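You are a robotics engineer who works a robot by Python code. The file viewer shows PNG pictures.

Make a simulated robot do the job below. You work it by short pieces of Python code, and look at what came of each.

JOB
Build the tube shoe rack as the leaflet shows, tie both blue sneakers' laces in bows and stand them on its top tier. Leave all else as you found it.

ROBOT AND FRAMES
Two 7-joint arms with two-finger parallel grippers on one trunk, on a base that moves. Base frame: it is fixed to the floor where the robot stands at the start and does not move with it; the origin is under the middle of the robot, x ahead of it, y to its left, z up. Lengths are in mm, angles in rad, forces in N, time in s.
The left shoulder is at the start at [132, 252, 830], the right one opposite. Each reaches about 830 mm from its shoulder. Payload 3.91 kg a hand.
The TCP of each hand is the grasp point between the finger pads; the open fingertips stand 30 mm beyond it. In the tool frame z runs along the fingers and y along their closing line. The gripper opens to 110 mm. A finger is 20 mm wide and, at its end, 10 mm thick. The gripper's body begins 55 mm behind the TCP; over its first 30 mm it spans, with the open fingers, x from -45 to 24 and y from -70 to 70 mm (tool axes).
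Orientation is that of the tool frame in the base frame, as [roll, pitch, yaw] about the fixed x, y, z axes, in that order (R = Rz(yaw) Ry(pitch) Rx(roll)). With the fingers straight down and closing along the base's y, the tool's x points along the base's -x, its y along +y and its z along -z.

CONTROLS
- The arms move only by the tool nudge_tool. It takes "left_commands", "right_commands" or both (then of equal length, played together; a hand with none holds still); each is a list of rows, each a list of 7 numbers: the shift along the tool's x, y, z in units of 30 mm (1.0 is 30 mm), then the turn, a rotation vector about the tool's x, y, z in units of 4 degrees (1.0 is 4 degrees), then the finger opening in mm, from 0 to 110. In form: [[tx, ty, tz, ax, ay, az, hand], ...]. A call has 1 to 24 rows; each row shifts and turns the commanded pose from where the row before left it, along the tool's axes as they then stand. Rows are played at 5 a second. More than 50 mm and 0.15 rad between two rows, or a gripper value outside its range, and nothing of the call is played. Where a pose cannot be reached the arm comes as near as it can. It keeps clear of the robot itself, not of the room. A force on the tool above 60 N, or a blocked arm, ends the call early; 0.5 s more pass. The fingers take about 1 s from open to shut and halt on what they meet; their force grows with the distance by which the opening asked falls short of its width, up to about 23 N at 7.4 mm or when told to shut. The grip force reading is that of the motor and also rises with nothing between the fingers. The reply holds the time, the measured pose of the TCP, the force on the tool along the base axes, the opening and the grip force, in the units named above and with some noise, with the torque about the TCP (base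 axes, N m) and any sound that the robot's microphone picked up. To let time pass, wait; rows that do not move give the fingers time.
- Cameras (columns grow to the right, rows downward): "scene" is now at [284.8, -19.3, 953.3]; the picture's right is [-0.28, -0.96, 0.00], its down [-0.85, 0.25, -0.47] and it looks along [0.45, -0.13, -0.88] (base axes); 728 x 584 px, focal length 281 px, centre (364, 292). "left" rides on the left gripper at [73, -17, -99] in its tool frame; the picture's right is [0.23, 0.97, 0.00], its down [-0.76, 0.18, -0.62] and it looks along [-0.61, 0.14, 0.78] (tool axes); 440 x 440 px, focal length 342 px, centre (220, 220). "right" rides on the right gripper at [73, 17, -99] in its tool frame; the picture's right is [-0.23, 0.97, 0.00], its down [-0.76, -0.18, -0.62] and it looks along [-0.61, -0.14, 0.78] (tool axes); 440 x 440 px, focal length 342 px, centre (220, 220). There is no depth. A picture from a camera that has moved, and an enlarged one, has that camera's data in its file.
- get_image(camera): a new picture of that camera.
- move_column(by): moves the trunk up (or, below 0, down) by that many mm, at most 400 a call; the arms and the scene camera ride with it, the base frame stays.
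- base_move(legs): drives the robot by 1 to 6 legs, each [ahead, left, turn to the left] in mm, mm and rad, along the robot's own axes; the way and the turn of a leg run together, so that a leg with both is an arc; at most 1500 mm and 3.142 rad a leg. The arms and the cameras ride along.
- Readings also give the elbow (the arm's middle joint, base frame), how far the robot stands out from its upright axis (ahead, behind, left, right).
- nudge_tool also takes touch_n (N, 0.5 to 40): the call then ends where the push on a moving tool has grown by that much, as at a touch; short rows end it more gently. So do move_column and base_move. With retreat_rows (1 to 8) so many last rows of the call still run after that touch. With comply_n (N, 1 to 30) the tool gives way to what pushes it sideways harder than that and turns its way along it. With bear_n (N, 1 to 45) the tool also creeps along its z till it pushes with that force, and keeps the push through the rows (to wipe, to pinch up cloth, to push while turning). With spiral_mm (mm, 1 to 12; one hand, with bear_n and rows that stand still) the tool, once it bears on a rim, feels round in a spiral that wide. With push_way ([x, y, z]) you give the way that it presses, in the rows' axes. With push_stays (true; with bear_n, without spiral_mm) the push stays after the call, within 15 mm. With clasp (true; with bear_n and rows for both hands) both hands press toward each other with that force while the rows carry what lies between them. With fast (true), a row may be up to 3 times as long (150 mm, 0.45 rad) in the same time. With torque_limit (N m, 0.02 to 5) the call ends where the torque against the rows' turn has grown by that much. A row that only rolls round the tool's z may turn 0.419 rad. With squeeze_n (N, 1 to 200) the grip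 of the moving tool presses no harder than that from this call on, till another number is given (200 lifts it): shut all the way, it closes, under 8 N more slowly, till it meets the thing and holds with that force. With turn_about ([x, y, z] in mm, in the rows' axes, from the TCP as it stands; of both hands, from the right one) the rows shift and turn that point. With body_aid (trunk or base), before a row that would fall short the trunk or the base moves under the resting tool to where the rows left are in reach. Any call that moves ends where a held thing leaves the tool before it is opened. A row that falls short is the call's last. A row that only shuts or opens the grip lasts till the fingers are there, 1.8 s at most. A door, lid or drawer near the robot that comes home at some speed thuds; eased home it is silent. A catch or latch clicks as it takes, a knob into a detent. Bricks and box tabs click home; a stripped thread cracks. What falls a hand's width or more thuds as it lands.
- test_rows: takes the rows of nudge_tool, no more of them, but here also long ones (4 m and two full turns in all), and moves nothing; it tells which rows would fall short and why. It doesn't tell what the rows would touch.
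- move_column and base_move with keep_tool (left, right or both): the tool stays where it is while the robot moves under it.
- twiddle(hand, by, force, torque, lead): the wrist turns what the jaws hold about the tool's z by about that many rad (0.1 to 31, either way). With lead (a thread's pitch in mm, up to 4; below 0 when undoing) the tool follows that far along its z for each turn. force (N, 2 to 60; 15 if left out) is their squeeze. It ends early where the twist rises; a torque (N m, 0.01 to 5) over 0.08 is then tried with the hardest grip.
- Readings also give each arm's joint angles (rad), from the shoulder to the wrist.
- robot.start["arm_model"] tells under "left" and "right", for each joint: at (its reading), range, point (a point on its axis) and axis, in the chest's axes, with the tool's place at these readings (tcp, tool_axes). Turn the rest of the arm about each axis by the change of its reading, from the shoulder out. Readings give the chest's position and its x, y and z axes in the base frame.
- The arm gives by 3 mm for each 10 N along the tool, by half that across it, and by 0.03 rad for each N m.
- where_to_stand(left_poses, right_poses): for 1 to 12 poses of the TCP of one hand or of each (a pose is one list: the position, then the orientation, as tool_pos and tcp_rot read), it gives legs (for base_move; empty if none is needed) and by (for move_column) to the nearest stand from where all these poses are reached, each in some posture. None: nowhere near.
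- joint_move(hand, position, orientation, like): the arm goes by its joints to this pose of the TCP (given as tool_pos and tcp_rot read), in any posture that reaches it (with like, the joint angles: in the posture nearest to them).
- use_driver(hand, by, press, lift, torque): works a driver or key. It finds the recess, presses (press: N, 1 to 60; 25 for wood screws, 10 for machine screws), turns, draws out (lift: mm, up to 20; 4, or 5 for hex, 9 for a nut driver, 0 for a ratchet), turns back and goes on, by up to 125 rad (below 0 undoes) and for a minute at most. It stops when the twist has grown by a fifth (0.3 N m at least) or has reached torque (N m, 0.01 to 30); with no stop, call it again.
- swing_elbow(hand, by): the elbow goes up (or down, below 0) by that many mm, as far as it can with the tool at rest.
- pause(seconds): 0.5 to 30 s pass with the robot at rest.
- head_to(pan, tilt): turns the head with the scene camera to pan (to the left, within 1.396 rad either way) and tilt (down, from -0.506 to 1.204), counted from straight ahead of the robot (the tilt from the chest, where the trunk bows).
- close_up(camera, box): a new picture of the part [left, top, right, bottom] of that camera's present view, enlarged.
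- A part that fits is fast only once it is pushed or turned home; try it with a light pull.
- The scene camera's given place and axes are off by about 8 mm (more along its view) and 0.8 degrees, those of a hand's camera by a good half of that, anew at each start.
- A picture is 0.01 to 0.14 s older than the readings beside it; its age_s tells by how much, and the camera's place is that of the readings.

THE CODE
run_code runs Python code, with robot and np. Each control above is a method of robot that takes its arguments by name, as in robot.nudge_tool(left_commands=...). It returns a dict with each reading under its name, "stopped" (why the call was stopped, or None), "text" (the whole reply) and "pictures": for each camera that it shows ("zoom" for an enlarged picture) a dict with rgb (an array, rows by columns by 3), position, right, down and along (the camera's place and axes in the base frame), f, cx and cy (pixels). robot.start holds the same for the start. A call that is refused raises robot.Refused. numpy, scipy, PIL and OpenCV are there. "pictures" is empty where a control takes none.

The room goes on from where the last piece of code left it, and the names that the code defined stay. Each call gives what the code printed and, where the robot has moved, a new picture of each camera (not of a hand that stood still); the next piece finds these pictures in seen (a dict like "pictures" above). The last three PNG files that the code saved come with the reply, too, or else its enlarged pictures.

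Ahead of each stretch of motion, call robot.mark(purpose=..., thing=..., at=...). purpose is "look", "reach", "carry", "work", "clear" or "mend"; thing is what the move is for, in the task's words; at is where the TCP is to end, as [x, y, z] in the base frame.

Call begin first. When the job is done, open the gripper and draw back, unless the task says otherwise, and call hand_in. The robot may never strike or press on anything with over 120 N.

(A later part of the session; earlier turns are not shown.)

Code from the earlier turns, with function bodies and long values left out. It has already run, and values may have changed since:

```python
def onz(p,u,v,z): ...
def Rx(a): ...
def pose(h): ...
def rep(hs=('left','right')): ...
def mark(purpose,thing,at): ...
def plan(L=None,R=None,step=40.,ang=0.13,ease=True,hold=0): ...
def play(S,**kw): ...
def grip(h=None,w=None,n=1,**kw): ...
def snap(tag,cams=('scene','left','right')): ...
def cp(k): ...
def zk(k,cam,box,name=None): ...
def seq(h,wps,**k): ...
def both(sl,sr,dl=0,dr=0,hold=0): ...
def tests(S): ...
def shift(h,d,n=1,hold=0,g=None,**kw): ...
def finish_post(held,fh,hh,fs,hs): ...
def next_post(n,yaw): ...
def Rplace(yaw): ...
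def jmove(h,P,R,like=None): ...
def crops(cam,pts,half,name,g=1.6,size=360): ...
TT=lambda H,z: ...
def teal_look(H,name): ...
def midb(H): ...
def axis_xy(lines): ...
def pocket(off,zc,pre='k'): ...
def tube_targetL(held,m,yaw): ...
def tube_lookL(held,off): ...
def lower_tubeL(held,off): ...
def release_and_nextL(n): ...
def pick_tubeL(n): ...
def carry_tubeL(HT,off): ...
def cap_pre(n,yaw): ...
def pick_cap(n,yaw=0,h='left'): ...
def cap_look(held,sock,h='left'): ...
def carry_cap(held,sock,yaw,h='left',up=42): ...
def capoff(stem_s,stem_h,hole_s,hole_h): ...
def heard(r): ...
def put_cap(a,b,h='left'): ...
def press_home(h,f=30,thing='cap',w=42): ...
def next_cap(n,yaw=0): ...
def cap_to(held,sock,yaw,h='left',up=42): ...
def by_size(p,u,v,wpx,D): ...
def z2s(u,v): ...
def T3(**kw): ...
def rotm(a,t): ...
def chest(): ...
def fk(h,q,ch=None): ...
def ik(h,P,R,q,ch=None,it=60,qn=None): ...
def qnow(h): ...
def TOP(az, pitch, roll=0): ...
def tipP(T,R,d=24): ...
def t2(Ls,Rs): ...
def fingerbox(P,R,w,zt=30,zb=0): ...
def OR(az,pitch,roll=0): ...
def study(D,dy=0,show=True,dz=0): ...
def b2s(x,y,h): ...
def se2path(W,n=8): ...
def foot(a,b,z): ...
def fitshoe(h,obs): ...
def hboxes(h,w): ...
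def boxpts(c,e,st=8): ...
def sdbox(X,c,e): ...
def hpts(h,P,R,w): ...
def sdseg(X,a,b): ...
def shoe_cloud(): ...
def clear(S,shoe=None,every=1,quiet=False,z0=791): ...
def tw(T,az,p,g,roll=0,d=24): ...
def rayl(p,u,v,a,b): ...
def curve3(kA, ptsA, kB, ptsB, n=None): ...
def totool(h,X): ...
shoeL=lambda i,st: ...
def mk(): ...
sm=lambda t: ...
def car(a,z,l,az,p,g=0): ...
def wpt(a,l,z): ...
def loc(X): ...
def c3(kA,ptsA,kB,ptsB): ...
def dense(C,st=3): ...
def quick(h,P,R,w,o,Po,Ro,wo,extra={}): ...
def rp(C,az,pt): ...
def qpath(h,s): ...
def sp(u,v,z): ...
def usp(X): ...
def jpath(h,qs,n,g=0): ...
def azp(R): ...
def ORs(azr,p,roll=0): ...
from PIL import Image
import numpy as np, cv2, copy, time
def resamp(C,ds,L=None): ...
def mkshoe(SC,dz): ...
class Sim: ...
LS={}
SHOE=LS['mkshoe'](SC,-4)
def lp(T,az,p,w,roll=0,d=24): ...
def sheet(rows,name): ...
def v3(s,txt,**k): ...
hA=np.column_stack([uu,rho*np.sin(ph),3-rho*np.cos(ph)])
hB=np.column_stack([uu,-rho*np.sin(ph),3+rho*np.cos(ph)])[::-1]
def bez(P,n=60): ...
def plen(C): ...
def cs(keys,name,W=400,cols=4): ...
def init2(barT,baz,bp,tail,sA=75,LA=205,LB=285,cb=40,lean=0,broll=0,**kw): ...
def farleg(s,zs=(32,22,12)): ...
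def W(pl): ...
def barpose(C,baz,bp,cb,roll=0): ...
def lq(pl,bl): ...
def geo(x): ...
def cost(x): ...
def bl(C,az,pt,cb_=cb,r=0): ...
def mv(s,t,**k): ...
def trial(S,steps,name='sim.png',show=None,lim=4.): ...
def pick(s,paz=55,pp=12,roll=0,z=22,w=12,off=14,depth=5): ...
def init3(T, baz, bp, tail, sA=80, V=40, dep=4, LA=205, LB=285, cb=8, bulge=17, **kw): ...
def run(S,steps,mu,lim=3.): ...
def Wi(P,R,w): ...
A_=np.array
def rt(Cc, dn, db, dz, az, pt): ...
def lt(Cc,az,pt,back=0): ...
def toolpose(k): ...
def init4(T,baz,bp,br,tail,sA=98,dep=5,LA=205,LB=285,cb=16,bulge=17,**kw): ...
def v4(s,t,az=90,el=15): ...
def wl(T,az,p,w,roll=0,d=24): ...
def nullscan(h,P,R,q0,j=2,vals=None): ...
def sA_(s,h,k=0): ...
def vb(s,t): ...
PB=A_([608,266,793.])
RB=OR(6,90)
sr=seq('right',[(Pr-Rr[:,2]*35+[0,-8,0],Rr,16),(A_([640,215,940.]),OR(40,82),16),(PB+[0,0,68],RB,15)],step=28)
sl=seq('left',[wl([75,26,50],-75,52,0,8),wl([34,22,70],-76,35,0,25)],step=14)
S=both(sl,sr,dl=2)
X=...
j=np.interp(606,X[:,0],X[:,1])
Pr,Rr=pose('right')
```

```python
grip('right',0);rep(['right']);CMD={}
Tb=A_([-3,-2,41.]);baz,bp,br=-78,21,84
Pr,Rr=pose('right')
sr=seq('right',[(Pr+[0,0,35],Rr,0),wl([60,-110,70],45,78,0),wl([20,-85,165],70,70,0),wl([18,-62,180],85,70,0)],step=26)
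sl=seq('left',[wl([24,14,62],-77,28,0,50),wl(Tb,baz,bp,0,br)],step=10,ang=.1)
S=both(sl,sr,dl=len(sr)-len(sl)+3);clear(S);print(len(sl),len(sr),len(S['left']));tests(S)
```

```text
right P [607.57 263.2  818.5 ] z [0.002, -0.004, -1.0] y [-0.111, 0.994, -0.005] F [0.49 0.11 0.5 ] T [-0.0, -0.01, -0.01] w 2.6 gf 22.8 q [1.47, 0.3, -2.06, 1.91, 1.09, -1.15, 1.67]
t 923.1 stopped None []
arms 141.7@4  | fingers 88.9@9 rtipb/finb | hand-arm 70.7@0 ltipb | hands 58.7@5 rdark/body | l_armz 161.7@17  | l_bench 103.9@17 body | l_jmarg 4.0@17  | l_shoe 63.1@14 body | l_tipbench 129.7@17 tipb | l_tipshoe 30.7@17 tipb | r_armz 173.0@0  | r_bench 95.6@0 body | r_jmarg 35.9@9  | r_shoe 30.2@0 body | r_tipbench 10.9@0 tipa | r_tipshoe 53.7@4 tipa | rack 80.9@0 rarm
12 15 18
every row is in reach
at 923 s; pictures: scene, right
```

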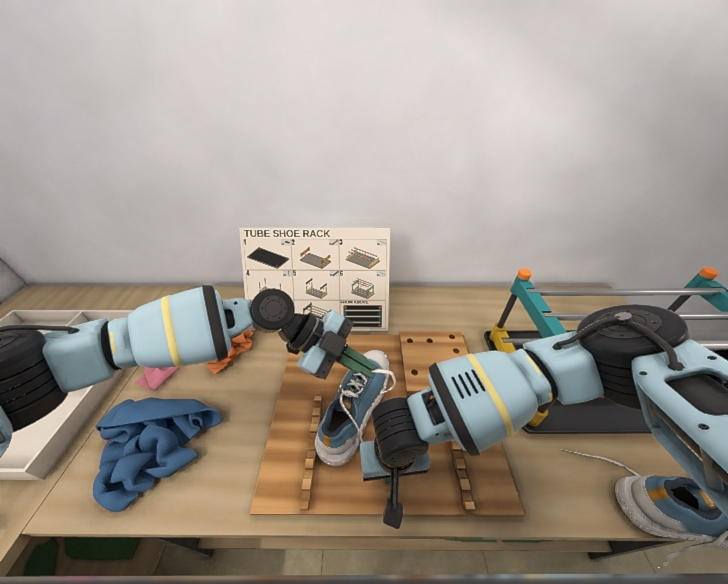

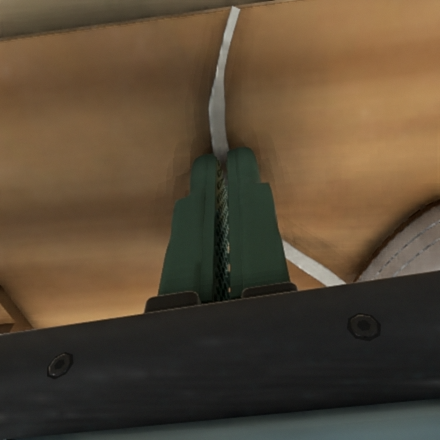

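```python
mark('carry','left sneaker\'s long lace',S['right'][-1][0])
r=play(S);rep()
snap('r7');zk('r7z','scene',(295,330,415,426),'r7z.png')
```

```text
left P [735.3  370.99 941.2 ] z [-0.226, -0.904, -0.363] y [0.013, -0.375, 0.927] F [ 0.11 -0.49 -0.2 ] T [0.01, 0.05, -0.03] w 2.5 gf 22.8 q [1.0, 0.62, -1.18, 1.49, 2.2, -1.02, -2.95]
right P [ 660.17  349.08 1096.3 ] z [0.177, 0.295, -0.939] y [-0.856, 0.517, 0.001] F [0.62 0.15 0.  ] T [-0.03, 0.0, -0.01] w 2.6 gf 23.3 q [1.92, 0.33, -1.66, 2.08, 1.46, -1.2, 0.77]
t 927.3 stopped None []
at 928 s; pictures: scene, right, left, r7z.png
```

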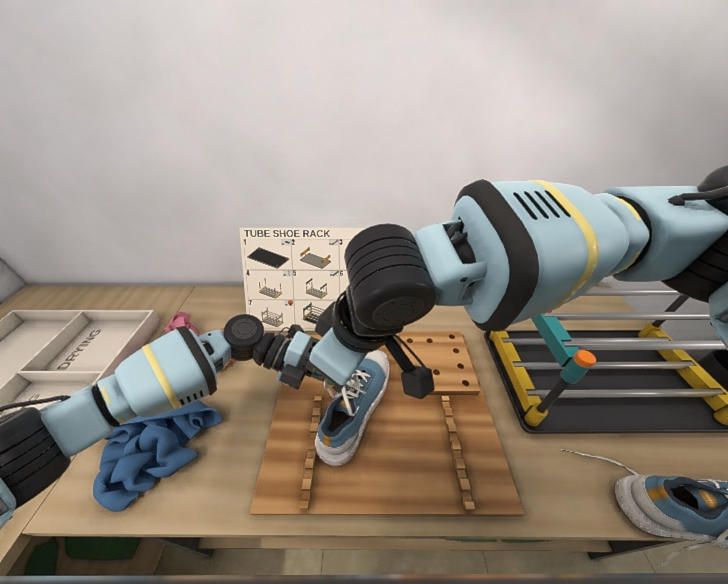

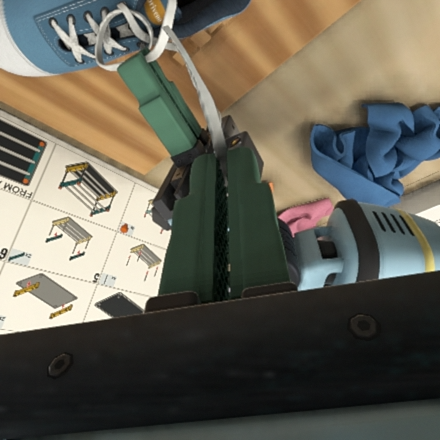

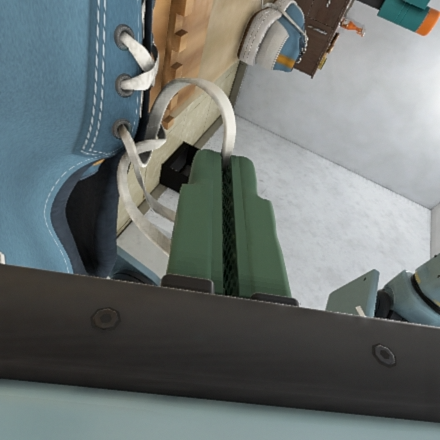

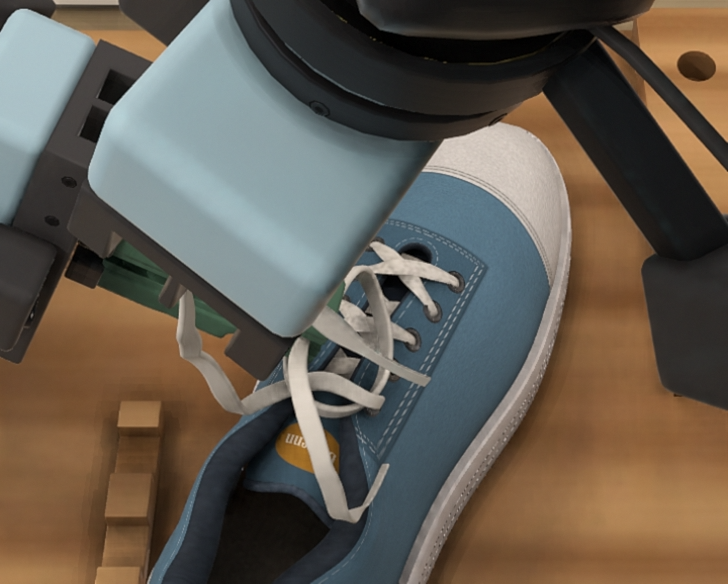

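```python
zk('r7rz','right',(80,0,220,140),'r7rz.png');zk('r7lz','left',(95,60,275,240),'r7lz.png')
for k in('r7rz','r7lz'): Image.fromarray(cp(k)['rgb']).resize((880,880),Image.LANCZOS).save(k+'.png')
```

```text
at 928 s; pictures: r7rz.png, r7lz.png
```

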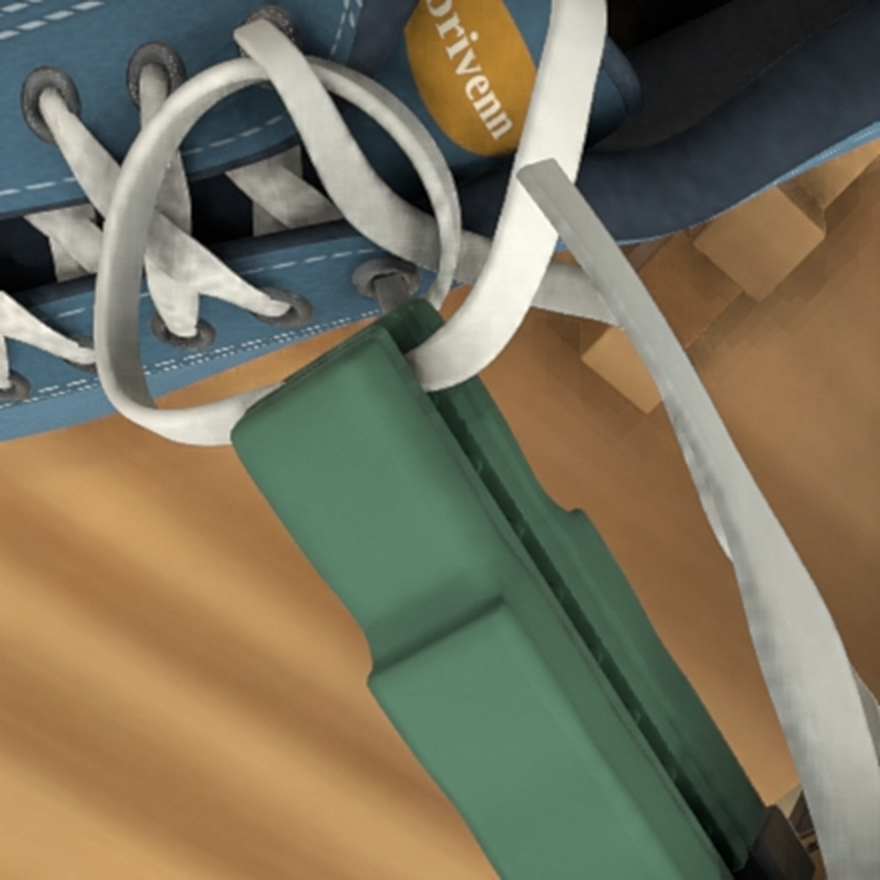

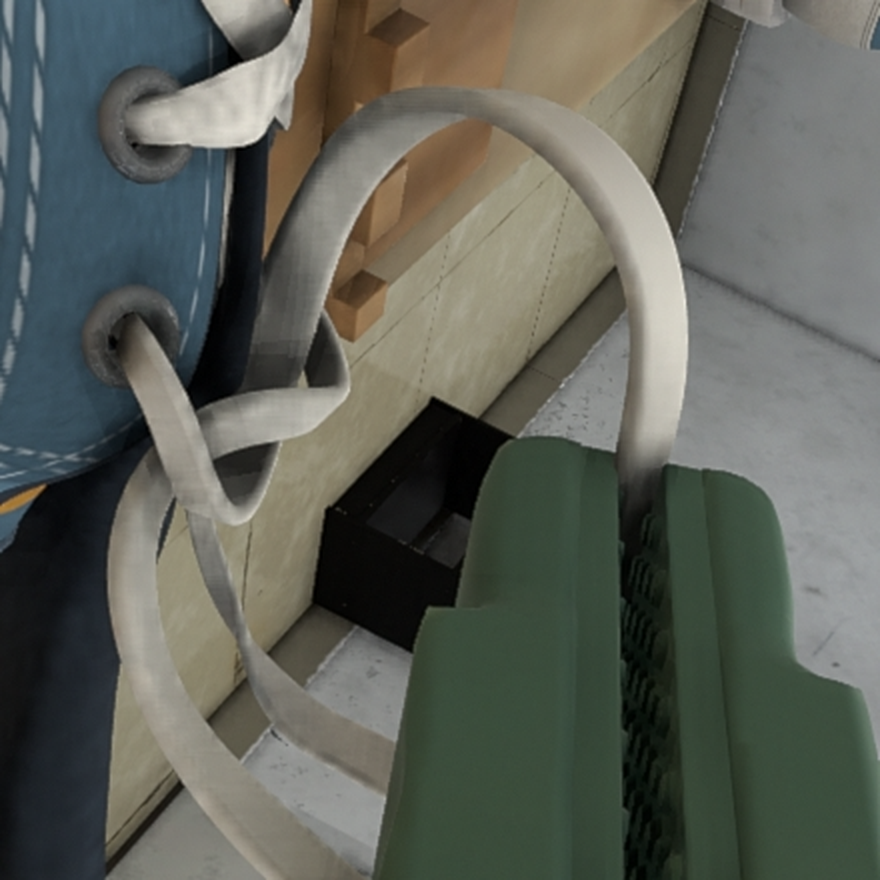

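```python
H_=lambda L:[(u/2,v/2) for u,v in L]
ring=c3('r7rz',H_([(240,418),(190,428),(135,405),(115,330),(125,220),(160,130),(210,85),(270,65),(340,80),(410,140),(445,210),(440,290)]),'r7lz',H_([(645,470),(655,350),(640,230),(580,140),(490,103),(400,115),(340,170),(295,270),(270,380),(262,470),(235,520),(190,480),(135,340)]))
print(np.array([usp(a) for a in ring]).round(1))
r2=c3('r7rz',H_([(135,405),(115,330),(125,220),(160,130),(210,85),(270,65),(340,80)]),'r7z',[(345,285),(362,270),(378,290),(385,330),(385,370),(368,400),(340,412),(305,402),(288,375)])
print(np.array([usp(a) for a in r2]).round(1))
print('eyelets',usp(T3(r7lz=(65,168),r7rz=(192,140))[0]), usp(T3(r7z=(378,403),r7rz=(130,17))[0]))
tl=c3('r7z',[(298,350),(300,390),(312,440),(330,490),(345,518),(370,505),(386,467)],'r7r',[(152,58),(162,45),(168,25),(172,5),(172,0)])
print(np.array([usp(a) for a in tl]).round(1))
Bs=c3('r7z',[(285,390),(262,400),(238,408),(215,380),(192,350),(186,310)],'r7l',[(158,143),(140,147),(125,160),(121,185),(130,215),(150,235),(168,247)])
print(np.array([usp(a) for a in Bs]).round(1))
```

```text
res [0.0, 0.0, 0.0, 0.2, 0.2, 0.0, 0.4, 0.0, 0.0, 0.0, 0.0, 0.0]
[[-18.3  24.2  11.3]
 [ -4.9  20.7  33.7]
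 [ -4.5  28.8  25.5]
 [  5.9  24.2  28.3]
 [ 17.6  14.9  30.4]
 [ 11.2  18.   -1.3]
 [ 12.9  10.1  -3.2]
 [ 12.6   2.4  -3.1]
 [  9.4  -5.2  -0.7]
 [  2.4 -10.8   3.7]
 [ -7.  -10.8   3.1]
 [-12.7  -7.2   9.3]]
res [0.6, 0.2, 0.2, 0.2, 0.2, 0.0, 0.0]
[[ -0.2  24.8  33.3]
 [-22.8  50.8 -29.7]
 [  7.6  24.2   8.1]
 [ 11.1  18.3  -1.5]
 [ 14.    9.5  -1. ]
 [ 14.4   1.    1.2]
 [ 16.3 -10.1  15.5]]
eyelets [-15.8   2.4  -3.3] [17.2  0.8 -0.9]
res [0.0, 0.0, 0.0, 5.0, 14.0, 13.2, 5.6]
[[ -1.2 -16.4  45.5]
 [  5.5 -27.4  44.3]
 [ 14.  -36.1  35.1]
 [ 22.2 -42.3  26.8]
 [ 28.5 -46.7  32.7]
 [ 40.4 -51.8  60.9]
 [ 48.3 -53.9  86.2]]
res [0.2, 0.0, 0.2, 0.0, 1.6, 0.0]
[[-12.5  -9.7   0.9]
 [-16.8 -17.5   3.6]
 [-19.9 -26.8  11.5]
 [-27.8 -26.5  22.6]
 [-37.3 -22.8  28.9]
 [-49.5  -9.2  23.1]]
at 928 s; pictures: none, as the robot has not moved
```

```python
S=plan(R=[wl([34,-28,199],92,70,0)],step=14);clear(S)
mark('work','left sneaker\'s long lace',S['right'][-1][0])
r=play(S);rep(['right'])
snap('r8');zk('r8z','scene',(295,330,415,426),'r8z.png');zk('r8rz','right',(120,0,300,180),'r8rz.png');zk('r8lz','left',(95,60,335,300),'r8lz.png')
```

```text
arms 280.6@0  | fingers 121.8@0 rtipb/fina | hand-arm 160.4@0 rtipb | hands 74.6@0 rtipb/body | r_armz 427.7@0  | r_bench 349.2@0 cam | r_jmarg 44.5@0  | r_shoe 255.0@0 body | r_tipbench 275.6@0 tipb | r_tipshoe 176.1@0 tipa | rack 173.6@0 larm
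right P [ 684.86  317.57 1115.6 ] z [0.14, 0.316, -0.938] y [-0.912, 0.41, 0.001] F [-0.17 -0.14 -0.5 ] T [0.01, -0.0, -0.01] w 2.6 gf 22.3 q [1.92, 0.44, -1.61, 2.05, 1.57, -1.21, 0.48]
t 929.8 stopped None []
at 932 s; pictures: scene, right, r8z.png, r8rz.png, r8lz.png
```

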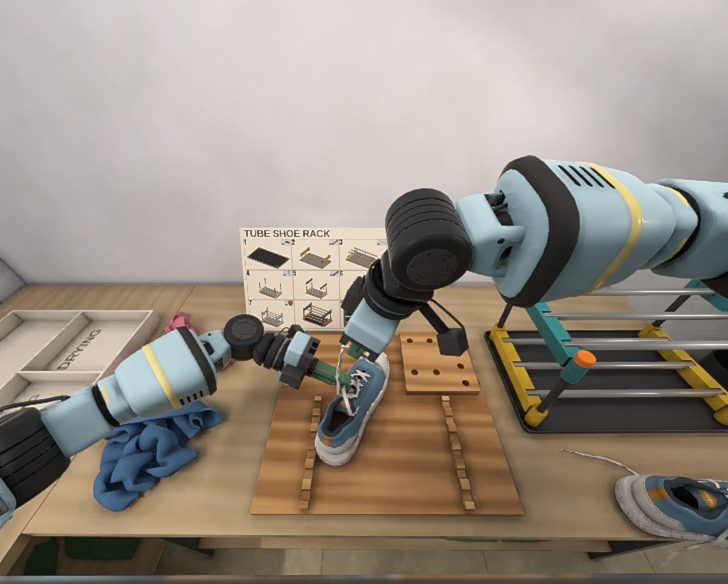

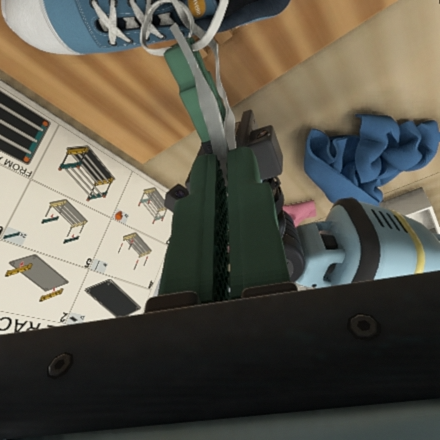

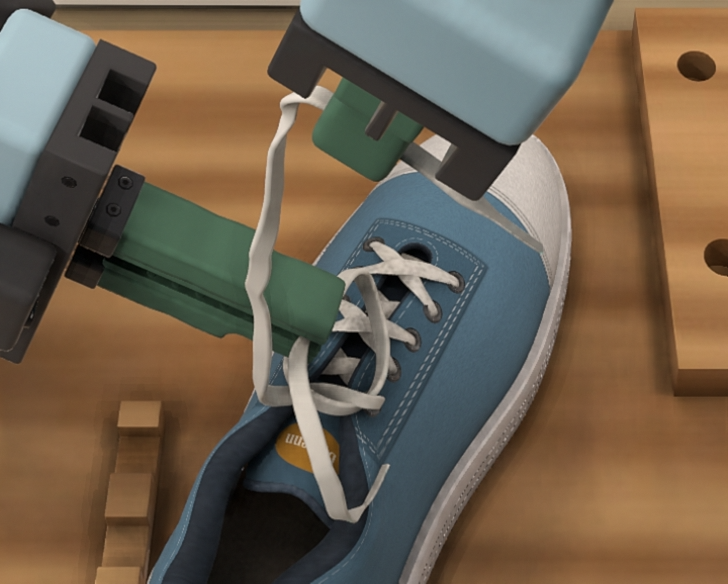

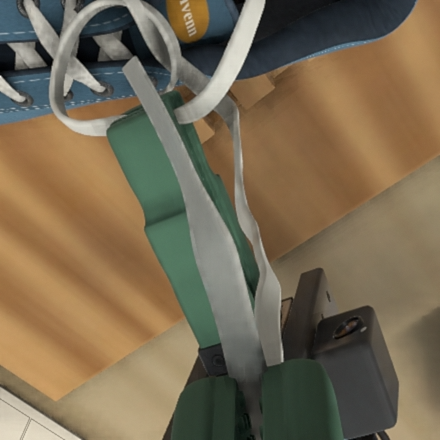

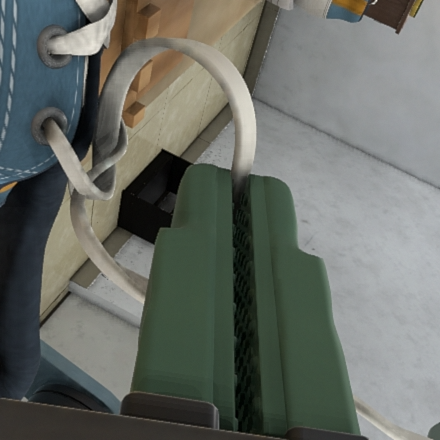

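```python
Bs=c3('r8rz',[(185,70),(212,92),(232,110),(238,150),(242,200),(254,240),(268,280),(268,320),(272,355)],'r8z',[(330,398),(290,398),(266,396),(262,370),(262,320),(258,285),(266,235),(275,170),(290,102),(320,97)])
Bl=np.array([usp(a) for a in Bs]);print(Bl.round(1));print(np.array([totool('left',a) for a in Bs]).round(1))
Pr,Rr=pose('right');ex=usp(Pr+28*Rr[:,2]-10*Rr[:,0]);print(ex,plen(np.vstack([Bl,ex])),np.linalg.norm(ex-Bl[0]))
print(usp(T3(r8z=(343,282),r8rz=(108,128))[0]), usp(pose('left')[0]+pose('left')[1]@[10,11.2,30]))
```

```text
res [0.0, 0.0, 0.2, 0.4, 0.2, 0.2, 0.0, 0.6, 0.2]
[[ -9.8 -13.    3.5]
 [-11.9 -21.2  16.5]
 [ -7.8 -27.4  35.8]
 [ -6.7 -27.6  58.8]
 [ -5.8 -27.   83.4]
 [ -3.5 -29.1 103.7]
 [  1.1 -31.6 125.4]
 [  3.2 -30.2 141.6]
 [  5.1 -30.2 154.6]]
[[ -6.3 -36.7  29.9]
 [-15.  -26.8  21.8]
 [-23.9  -8.6  17.4]
 [-26.7  13.   10. ]
 [-28.8  36.1   2.1]
 [-33.5  55.4  -3.6]
 [-39.1  76.6  -7.7]
 [-39.9  92.5 -11.3]
 [-41.8 105.2 -14.3]]
[ 24.4 -28.8 199.8] 205.40737782142196 199.88239041996673
[ 0.7 10.7 45.6] [ 2.  11.3 46.2]
at 932 s; pictures: none, as the robot has not moved
```

```python
def we(E,az,p,w=0):
    R=lp((0,0,0),az,p,w)[1];return wl(A_(E,float)+10*R[:,0]-4*R[:,2],az,p,w)
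S=plan(R=[we([20,25,188],108,70),we([2,95,145],128,70),we([-18,121,75],140,70),we([-38,102,18],146,70),we([-62,58,-14],150,70)],step=24);clear(S);print(len(S['right']));tests(S)
```

```text
arms 143.9@15  | fingers 61.4@15 ltipb/fina | hand-arm 72.9@15 lbody | hands 27.2@15 lcam/body | r_armz 231.5@15  | r_bench 153.0@15 cam | r_jmarg 41.2@15  | r_shoe 72.6@15 body | r_tipbench 79.3@15 tipb | r_tipshoe 13.9@15 tipa | rack 93.5@15 rtipa
16
every row is in reach
at 932 s; pictures: scene
```

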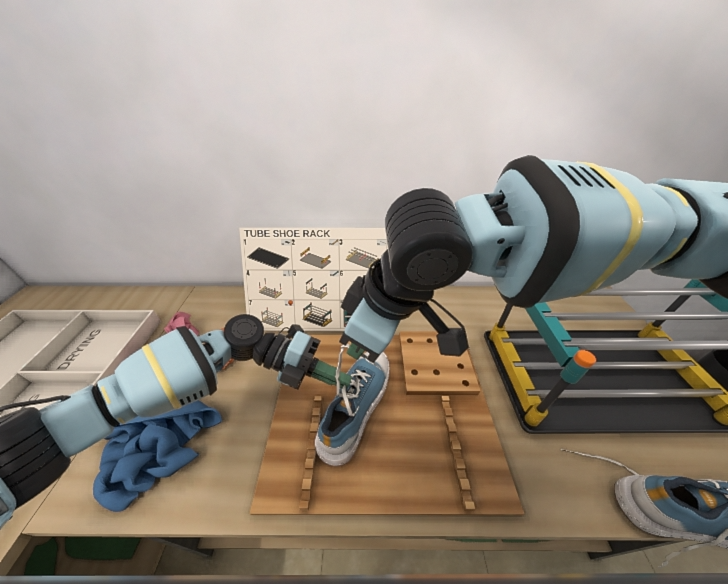

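```python
mark('work','left sneaker\'s long lace',S['right'][-1][0])
r=play(S,touch_n=4);rep()
snap('r9');zk('r9z','scene',(295,330,415,426),'r9z.png');zk('r9lz','left',(60,20,340,300),'r9lz.png')
```

```text
left P [735.51 370.01 941.  ] z [-0.227, -0.905, -0.361] y [0.017, -0.374, 0.927] F [-0.11  0.49  0.5 ] T [-0.02, 0.05, 0.02] w 2.5 gf 22.9 q [1.0, 0.62, -1.18, 1.49, 2.21, -1.02, -2.96]
right P [820.12 357.51 900.4 ] z [-0.195, 0.283, -0.939] y [-0.832, -0.555, 0.005] F [ 0.35  0.28 -0.2 ] T [-0.01, -0.0, 0.02] w 2.6 gf 22.9 q [1.46, 0.02, -1.63, 0.89, 1.73, -1.26, -1.35]
t 946.0 stopped None []
at 946 s; pictures: scene, right, r9z.png, r9lz.png
```

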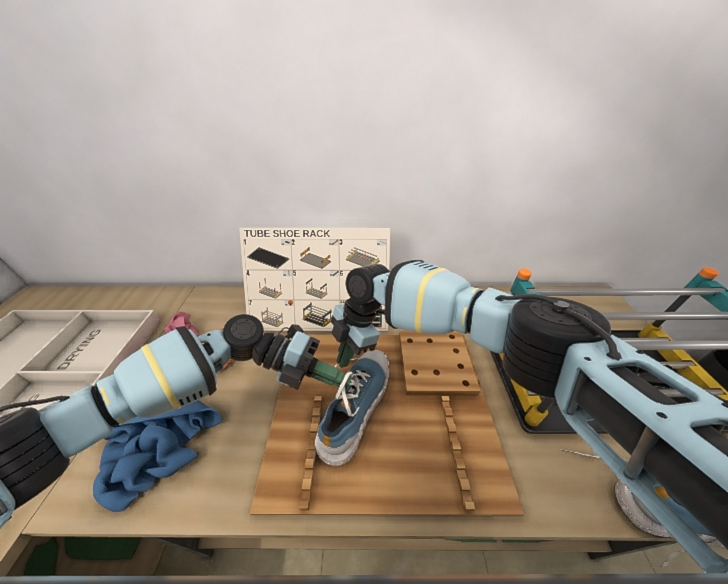

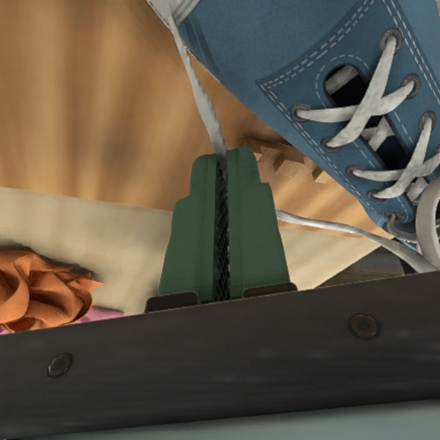

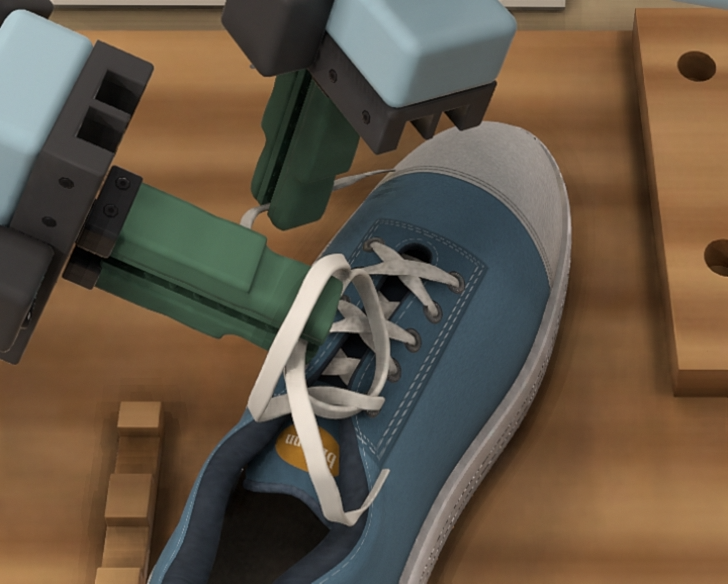

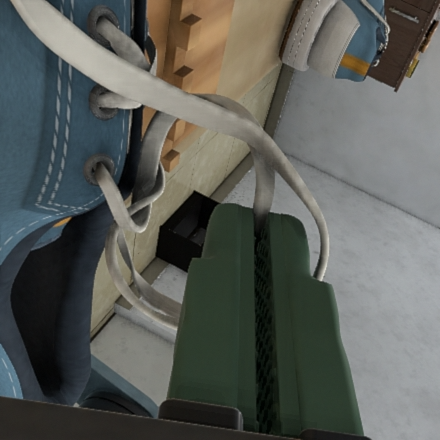

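```python
FL=c3('r9r',[(280,214),(310,222),(345,228),(375,238),(400,252),(425,267)],'r9lz',[(15,5),(60,40),(110,75),(160,97),(210,115),(260,137),(295,180),(320,225),(320,278)])
print(np.array([usp(a) for a in FL]).round(1))
FL2=c3('r9z',[(262,395),(275,355),(295,315),(315,275),(330,260),(343,268)],'r9lz',[(210,115),(260,137),(295,180),(320,225),(320,278)])
print(np.array([usp(a) for a in FL2]).round(1))
rg=c3('r9z',[(345,280),(358,277),(370,295),(380,330),(381,370),(368,398)],'r9lz',[(261,220),(264,180),(260,140),(235,107),(200,97),(170,110),(152,145),(145,195)])
print(np.array([usp(a) for a in rg]).round(1))
```

```text
res [0.8, 0.2, 0.2, 0.2, 0.4, 0.4]
[[-53.4  32.5  -9.2]
 [-42.2  28.2  -1.6]
 [-28.9  25.8   7.1]
 [-19.2  25.5  15.8]
 [-12.8  25.2  24.3]
 [ -7.4  23.5  31.8]]
res [33.8, 22.6, 9.6, 0.0, 0.0, 0.0]
[[  1.5 -19.8  52.4]
 [ -2.2 -12.9  53.9]
 [ -3.8  -6.   55.9]
 [ -6.    4.5  55.1]
 [-13.1  25.6  29.1]
 [ -7.5  24.5  29.5]]
res [0.0, 1.0, 0.0, 0.2, 0.0, 0.4]
[[-4.5 20.4 30.2]
 [-2.  24.3 27.3]
 [ 4.8 20.6 27.4]
 [14.6  8.6 30.9]
 [11.9 13.4 -4.1]
 [12.5  2.8 -4.8]]
at 946 s; pictures: none, as the robot has not moved
```

```python
Pr,Rr=pose('right')
S=plan(R=[(Pr-Rr[:,2]*45,Rr,20),wl([-15,105,80],135,66,18),wl([75,55,80],95,45,10),wl([78,-25,50],62,22,6),wl([52,-22,33],56,14,5)],step=32);clear(S);print(len(S['right']));tests(S)
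q,ps=qpath('right',S['right']);print(q[::3].round(2),q[-1].round(2),ps[3])
```

```text
arms 153.3@0  | fingers 37.4@17 rtipa/tipa | hand-arm 85.3@0 lbody | hands 34.8@0 lcam/body | r_armz 118.6@17  | r_bench 59.0@17 cam | r_jmarg 18.9@15  | r_shoe 77.5@17 body | r_tipbench 94.7@0 tipb | r_tipshoe 19.4@0 tipa | rack 75.6@10 rarm
18
every row is in reach
[[ 1.49  0.03 -1.62  0.91  1.74 -1.28 -1.35]
 [ 1.58  0.27 -1.55  1.19  1.79 -1.27 -1.05]
 [ 1.52  0.56 -1.55  1.64  1.67 -0.97 -0.61]
 [ 1.44  0.81 -1.58  1.99  1.32 -0.69 -0.07]
 [ 1.08  0.85 -1.43  2.25  0.42 -0.72  0.69]
 [ 0.59  0.71 -1.28  2.32 -0.35 -0.92  1.05]] [ 0.45  0.57 -1.24  2.16 -0.69 -0.87  1.19] [417.44 -91.83 967.63]
at 946 s; pictures: scene
```

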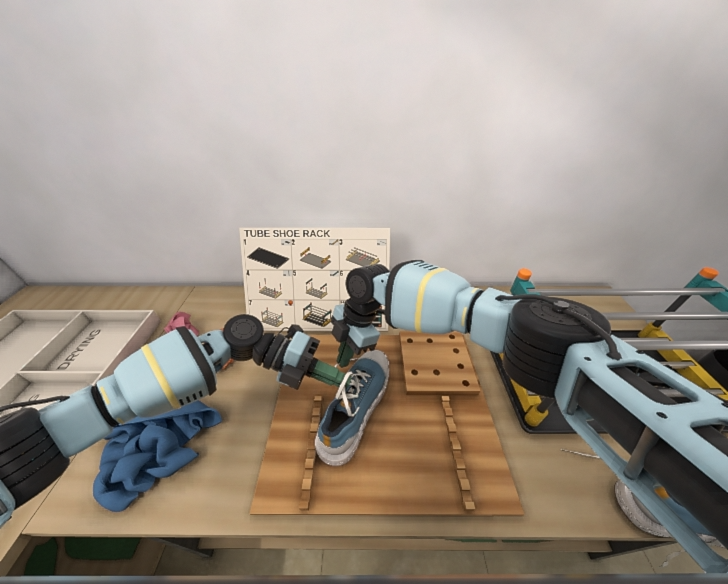

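```python
for a_,b_ in (((386,467),(98,255)),((345,518),(135,360))):
    X,e=T3(r7z=a_,r7lz=b_)[:2];print(usp(X),e)
mark('clear','left sneaker\'s long lace',Pr-Rr[:,2]*45)
grip('right',20)
S=plan(R=[(Pr-Rr[:,2]*45,Rr,20),wl([-15,105,80],135,66,18),wl([75,55,80],95,45,10),wl([80,-18,50],62,22,6),wl([56,-20,33],57,14,5)],step=32)
mark('reach','left sneaker\'s long lace',S['right'][-1][0])
r=play(S);rep()
snap('s1');zk('s1z','scene',(295,330,415,426),'s1z.png');zk('s1lz','left',(60,20,340,300),'s1lz.png');zk('s1rz','right',(110,60,350,300),'s1rz.png')
```

```text
[ 25.7 -20.4  -8.5] [5.7, 5.7]
[ 26.4 -43.5   6. ] [2.1, 2.1]
left P [735.56 369.65 941.  ] z [-0.227, -0.905, -0.361] y [0.017, -0.374, 0.927] F [-0.17 -0.14  0.7 ] T [-0.03, 0.0, -0.04] w 2.5 gf 23.1 q [1.01, 0.62, -1.18, 1.49, 2.21, -1.02, -2.95]
right P [664.63 290.34 932.1 ] z [0.83, 0.5, -0.246] y [-0.515, 0.857, 0.001] F [-0.08 -0.18  0.5 ] T [0.01, 0.0, -0.02] w 5.5 gf 0.1 q [0.45, 0.6, -1.23, 2.18, -0.68, -0.84, 1.19]
t 950.9 stopped None []
at 951 s; pictures: scene, right, s1z.png, s1lz.png, s1rz.png
```

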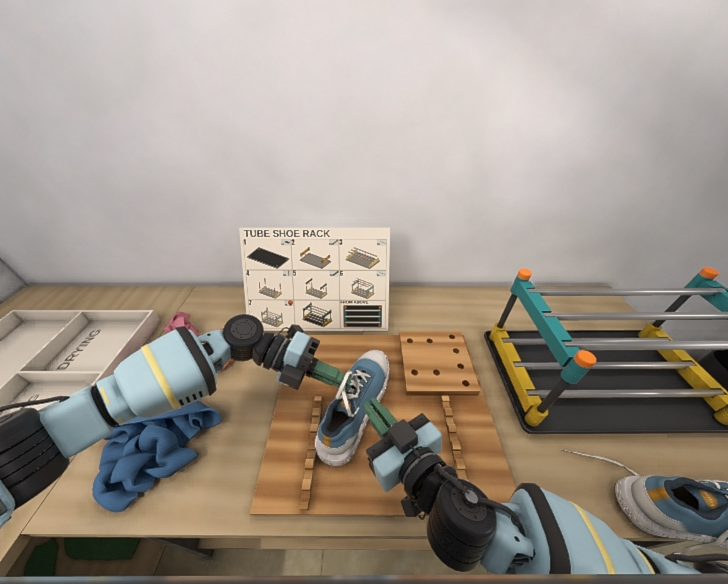

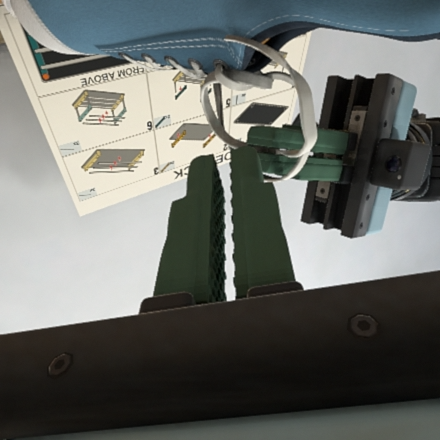

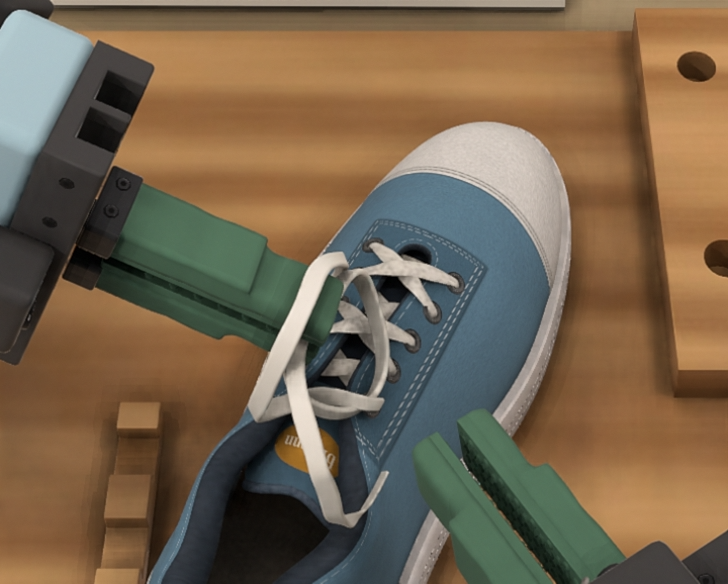

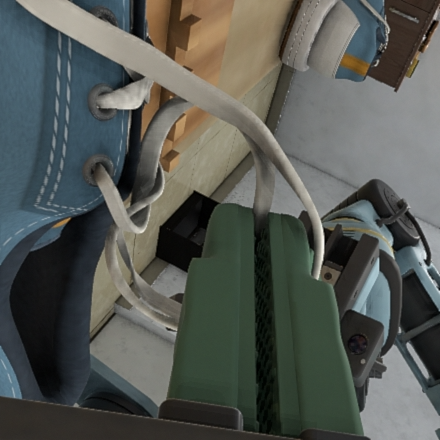

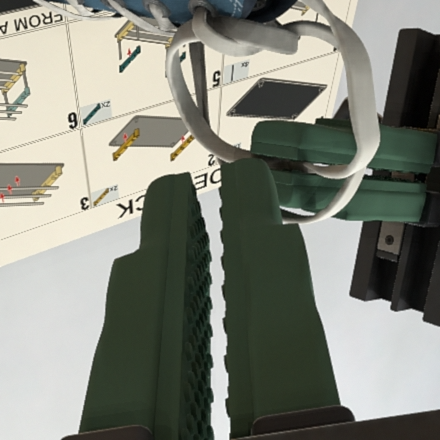

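```python
zk('s1r2','right',(190,30,330,170),'s1r2.png');Image.fromarray(cp('s1r2')['rgb']).resize((880,880),Image.LANCZOS).save('s1r2.png')
```

```text
at 951 s; pictures: s1r2.png
```

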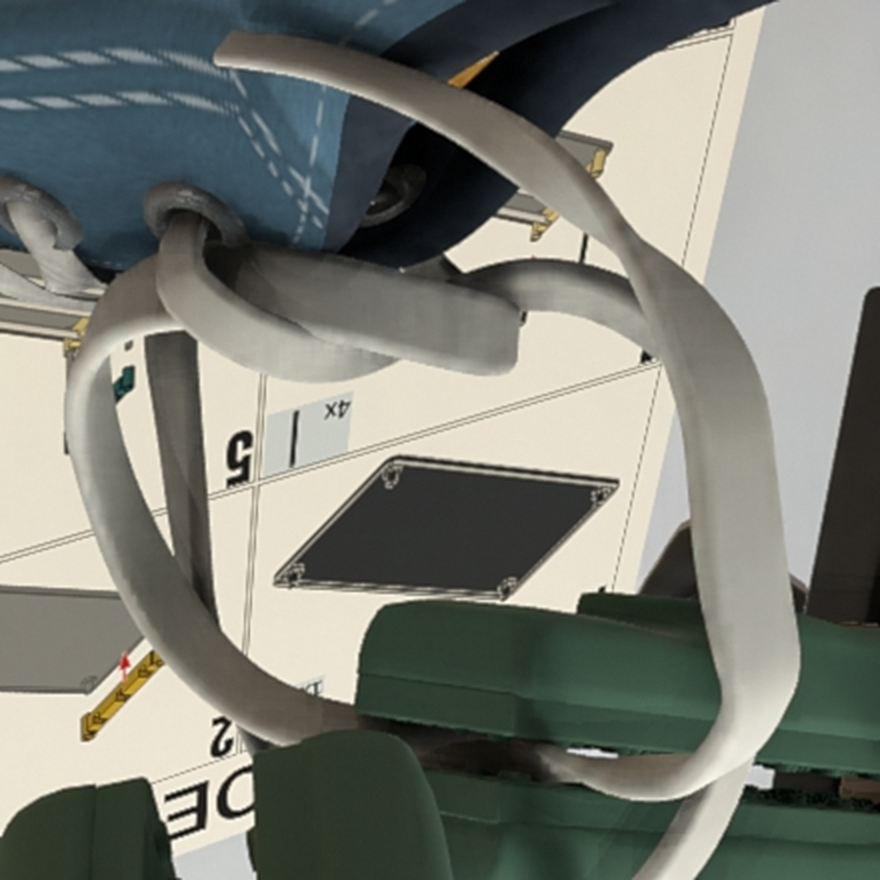

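```python
FL=c3('s1r2',H_([(170,345),(178,420),(188,500),(196,570),(205,620),(228,750)]),'s1lz',[(15,0),(70,25),(120,55),(170,82),(220,107),(258,133),(290,175),(315,220),(318,278)])
FLl=np.array([usp(a) for a in FL]);print(FLl.round(1))
rg=c3('s1r2',H_([(355,725),(290,710),(210,660),(140,570),(100,470),(92,380),(125,305),(200,275),(330,290),(420,315),(505,335)]),'s1z',[(335,285),(346,276),(360,279),(372,298),(380,330),(381,370),(368,398),(340,410),(305,403),(290,380)])
rgl=np.array([usp(a) for a in rg]);print(rgl.round(1))
rg2=c3('s1r2',H_([(355,725),(290,710),(210,660),(140,570),(100,470),(92,380),(125,305),(200,275)]),'s1lz',[(261,225),(264,185),(258,145),(235,112),(200,98),(172,110),(153,145),(145,195)])
print(np.array([usp(a) for a in rg2]).round(1))
tl=c3('s1r2',H_([(570,765),(660,780),(740,730),(755,620),(735,480),(710,340),(630,240),(520,150),(380,85),(225,50)]),'s1z',[(296,345),(296,380),(310,440),(330,495),(345,521),(368,508),(386,474)])
tll=np.array([usp(a) for a in tl]);print(tll.round(1))
nl=c3('s1z',[(288,402),(258,412),(262,390),(277,350),(297,310),(315,272),(332,258)],'s1r',[(262,78),(280,72),(297,84),(306,105),(310,140),(304,160),(295,175),(275,180),(255,176),(235,165),(226,150)])
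nll=np.array([usp(a) for a in nl]);print(nll.round(1))
print('L tip corner by cams',usp(T3(s1z=(343,282),s1r=(247,157))[0]))
```

```text
res [0.4, 0.4, 0.2, 0.2, 0.2, 0.4]
[[-13.8  28.2   1.7]
 [-12.   27.8   8.4]
 [-10.2  27.5  15.9]
 [ -7.8  26.4  22.2]
 [ -6.6  25.7  26.6]
 [  3.2  18.8  36.9]]
res [0.2, 0.0, 0.0, 0.0, 0.0, 0.0, 0.0, 0.2, 0.2, 0.0, 0.8]
[[ 21.6  -8.7  30.6]
 [ 20.3  -1.7  29.4]
 [ -2.7  23.1  29.8]
 [  1.7  25.5  19.8]
 [ -4.2  32.4  11.1]
 [-11.8  37.1   3.4]
 [-17.2  35.3  -2.4]
 [ 12.5   3.8  -4.1]
 [  8.2  -5.2  -0.8]
 [  3.1  -9.6   2.7]
 [ -3.1 -13.1   6. ]]
res [0.2, 0.0, 0.0, 0.2, 0.2, 0.2, 0.2, 0.2]
[[ 3.7  3.7 35.5]
 [ 5.   9.5 33.2]
 [ 3.2 18.5 28.5]
 [ 1.7 25.5 19.9]
 [ 3.5 26.  10.2]
 [ 6.5 22.1  2.4]
 [10.2 14.  -3. ]
 [10.6  5.4 -4. ]]
res [0.2, 0.2, 0.0, 0.0, 1.0, 2.6, 0.2, 0.0, 0.2, 0.2]
[[ -3.8 -13.   42.2]
 [  2.7 -24.5  42. ]
 [ 16.1 -38.3  34.4]
 [ 24.5 -44.2  24.6]
 [ 28.6 -45.3  14.8]
 [ 26.3 -42.8   6.6]
 [ 25.4 -39.1  -0.5]
 [  5.9 -22.1  -7.2]
 [-15.2   1.6 -14.9]
 [ 26.8 -12.4 -17.7]]
res [0.2, 0.6, 0.2, 0.0, 0.2, 0.2, 0.2]
[[ -9.2 -13.2   2.2]
 [-11.9 -26.2  15.9]
 [-18.4 -14.2   4.3]
 [ -5.  -22.1  52.5]
 [ -4.1 -10.1  58.3]
 [ -5.6   4.4  57.9]
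 [ -4.7  13.8  53.3]]
L tip corner by cams [-1.3 10.5 44.4]
at 951 s; pictures: none, as the robot has not moved
```

```python
from scipy.interpolate import splprep,splev
def smooth(C,n=200):
    C=A_(C,float);tck,_=splprep(C.T,s=0,k=2);return A_(splev(np.linspace(0,1,n),tck)).T
Pl,Rl,_=Wi(*pose('left'),3.0);Tl=Pl+24*Rl[:,2];print(Tl)
a0=np.vstack([[-14,0,-5],[-13,1,0],hA]);l0=plen(np.vstack([a0,[13,4,4]]))
A=np.vstack([a0,smooth([[11,7,0],[9,16,-1],[6,23,4],[3.5,26,11],[1.7,25.5,20],[-1,19,33],Tl+10*Rl[:,0]]),smooth([Tl-10*Rl[:,0],[2,-24,42],[14,-36,35],[24,-44,22],[26,-42,6],[26,-14,-12]])])
b0=np.vstack([[14,0,-5],[13,-1,0],hB])
B=np.vstack([b0,smooth([[-11,-8,3],[-13,-19,8],[-12,-26,20],[-8,-27,38],[-5,-21,52],[-4.5,-8,58],[-5.6,5,57],[-5,16,50],[-6.6,25,28],[-10,27.5,16],[-14,28,2],[-26,30,-14],[-45,36,-42],[-62,45,-80],[-75,70,-100]])])
print(plen(A)-l0,plen(B)-l0, 'sA',plen(A[:len(a0)+200])+10-l0)
s=LS['Sim']([LS['resamp'](A,3),LS['resamp'](B,3,l0+280)],SHOE,EI=45000.,mu=2.);s.l0=l0;s.hand['left']=(Pl,Rl,3.0);s.h0=dict(s.hand);s.grab('left');rows=[v4(s,'meas',57,12)];s.relax(60);print(farleg(s,(28,14)));S0=s.cp();rows.append(v4(s,'relaxed',57,12))
paz,pp=57,10
def pick2(s,paz,pp,z,off,w=10,short=4,depth=4):
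    def tgt():
        B=s.x[s.off[1]:];j=B[:70,2].argmax();k=j+np.argmax(B[j:,2]<z);T=B[k].copy();T[2]=z;return T
    T=tgt();p=lp(T,paz,pp,w)[1][:,2];l=-np.cross([0,0,1],p);l/=np.linalg.norm(l)
    s.hand['right']=lp(T-p*62-l*off,paz,pp,4);r=[s.move(right=lp(T-p*(6+short)-l*off,paz,pp,4),dmax=1.)];c=lq(s.hand['right'],s.hand['left'])[0]
    r.append(s.move(right=lp(T-p*(6+short),paz,pp,w)));T=tgt()+p*(depth-6);r.append(s.move(right=lp(T,paz,pp,w)));r.append(s.move(right=lp(T,paz,pp,3.0)));print(r,T.round(),(A_(s.att['right'][0])-s.off[1])*3-round(s.l0),c,np.round(lq(s.hand['right'],s.hand['left']),1));return T
Tp=pick2(s,paz,pp,12,11);S1=s.cp();rows.append(v4(s,'picked',57,12));sheet(rows,'sim.png')
EX=[((A_([-4,0,39.]),-80,42,84),(A_([4,18,11.]),70,13,0)),
    ((A_([-14,0,32.]),-84,76,84),(A_([11,15,11.]),82,16,0)),
    ((A_([-18,7,35.]),-86,82,84),(A_([14,6,12.]),90,25,0)),
    ((A_([-16,16,33.]),-86,78,84),(A_([22,-14,11.]),100,42,0)),
    ((A_([-34,14,22.]),-86,75,45),(A_([48,-18,8.]),95,35,0)),
    ((A_([-50,0,10.]),-86,75,0),(A_([85,-3,8.]),90,10,0))]
for mu in(2,1.2): print(run(S1,EX,mu)[0])
```

```text
[-3.64 -0.76 39.34]
188.20377585697548 287.64272020572776 sA 75.23024297313377
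[(127, [-11.0, 25.0, 27.0]), (142, [-16.0, 28.0, 13.0])]
[('ok', array([0.  , 0.03])), ('ok', array([1.13, 0.01])), ('ok', array([4.07, 0.7 ])), ('ok', array([4.04, 0.69]))] [-15.  37.  12.] [133 136 139 142 145 148 151 154] -1.1064450176483902 [ 1.9 71.4  8.6 28.7]
[2.22, 3.06, 'STOP 0.86']
[2.22, 2.84, 2.68, 1.6, 0.11, 0.19]
at 951 s; pictures: sim.png
```

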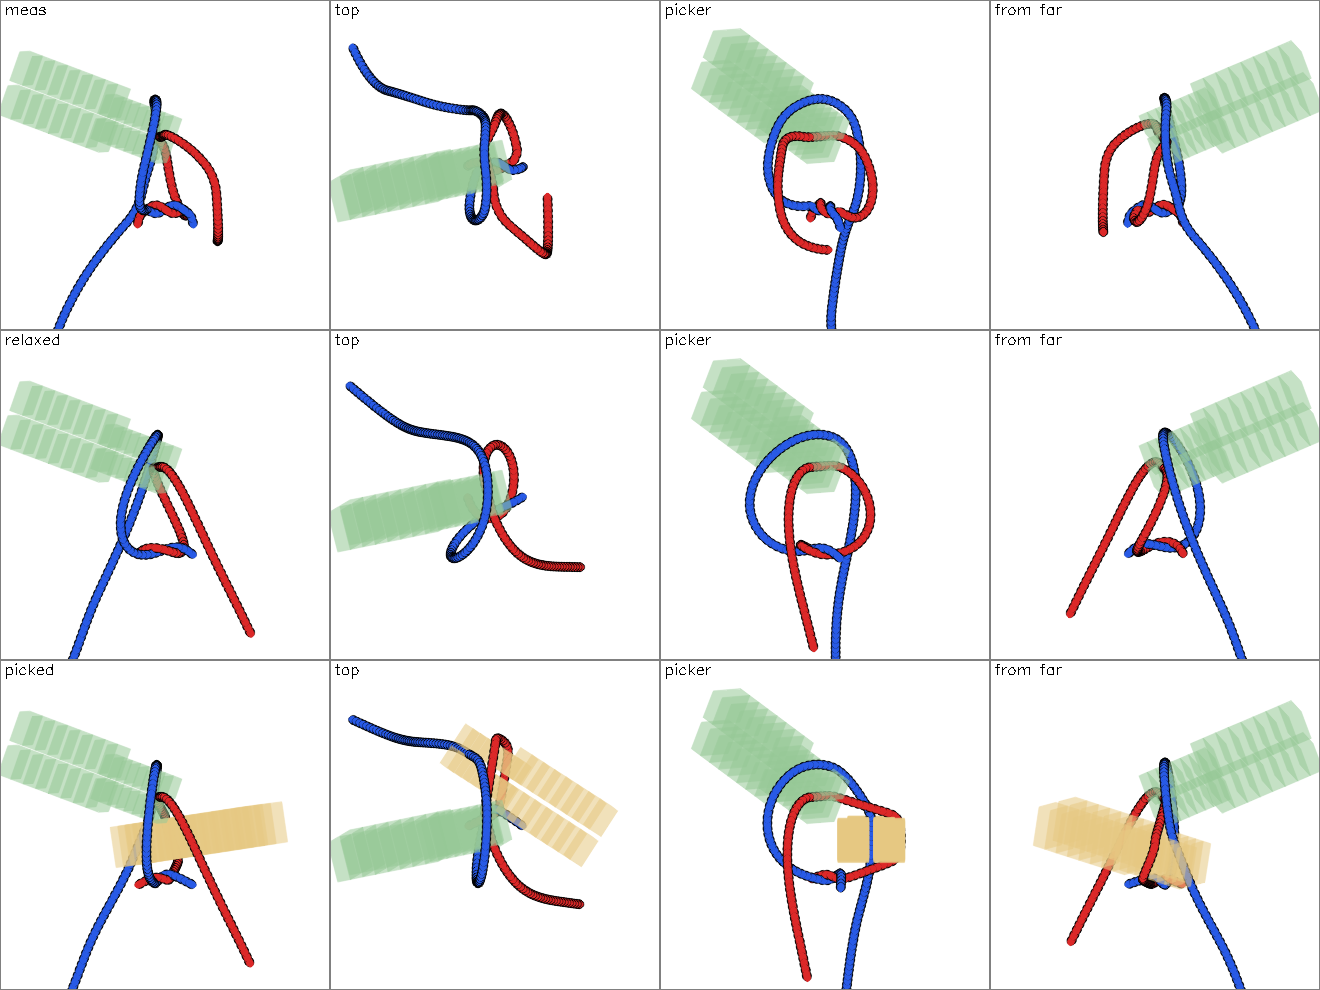

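```python
A=np.vstack([smooth([[-16,2,-3],[-13,-5,4],[-6,-11,6],[2,-10,3],[9,-5,-.5],[11,5,-2],[10,14,-2],[6.5,22,2.5],[3.5,26,10],[1.7,25.5,20],[-1,19,33],Tl+10*Rl[:,0]]),smooth([Tl-10*Rl[:,0],[2,-24,42],[14,-36,35],[24,-44,22],[26,-42,6],[26,-14,-12]])])
B=smooth([[17,1,-1],[13,0,3.5],[6,-1,5],[-1,-3,2.5],[-7,-8,.5],[-12,-17,5],[-12,-26,18],[-8,-27,38],[-5,-21,52],[-4.5,-8,58],[-5.6,5,57],[-5,16,50],[-6.6,25,28],[-10,27.5,16],[-14,28,2],[-26,30,-14],[-45,36,-42],[-62,45,-80],[-75,70,-100]],400)
s=LS['Sim']([LS['resamp'](A,3),LS['resamp'](B,3,32+279)],SHOE,EI=55000.,mu=2.,mul=.4);s.l0=32;s.hand['left']=(Pl,Rl,3.0);s.h0=dict(s.hand);s.grab('left');s.relax(50);print(farleg(s,(28,14)),sA_(s,'left'),s.n);SM=s.cp();rows=[v4(s,'relaxed',55,12)]
s.move(left=lp([18,-1,44],-78,21,3,82));s.relax(30);print(farleg(s,(28,16)));S0=s.cp();rows.append(v4(s,'moved',55,12))
Tp=pick2(s,55,8,15,5,w=9,short=8);S1=s.cp();rows.append(v4(s,'picked',55,12));sheet(rows,'sim.png')
```

```text
[(127, [-11.0, 26.0, 26.0]), (142, [-16.0, 29.0, 12.0])] [ 85 103] [80, 104]
[(133, [2.0, 26.0, 26.0]), (148, [-6.0, 28.0, 14.0])]
[('ok', array([0., 0.])), ('ok', array([0., 0.])), ('ok', array([0., 0.])), ('ok', array([0., 0.]))] [-7. 27. 15.] [136 139 142 145 148 151 154] 0.680300609771356 [ 0.1 56.5  5.  33. ]
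at 951 s; pictures: sim.png
```

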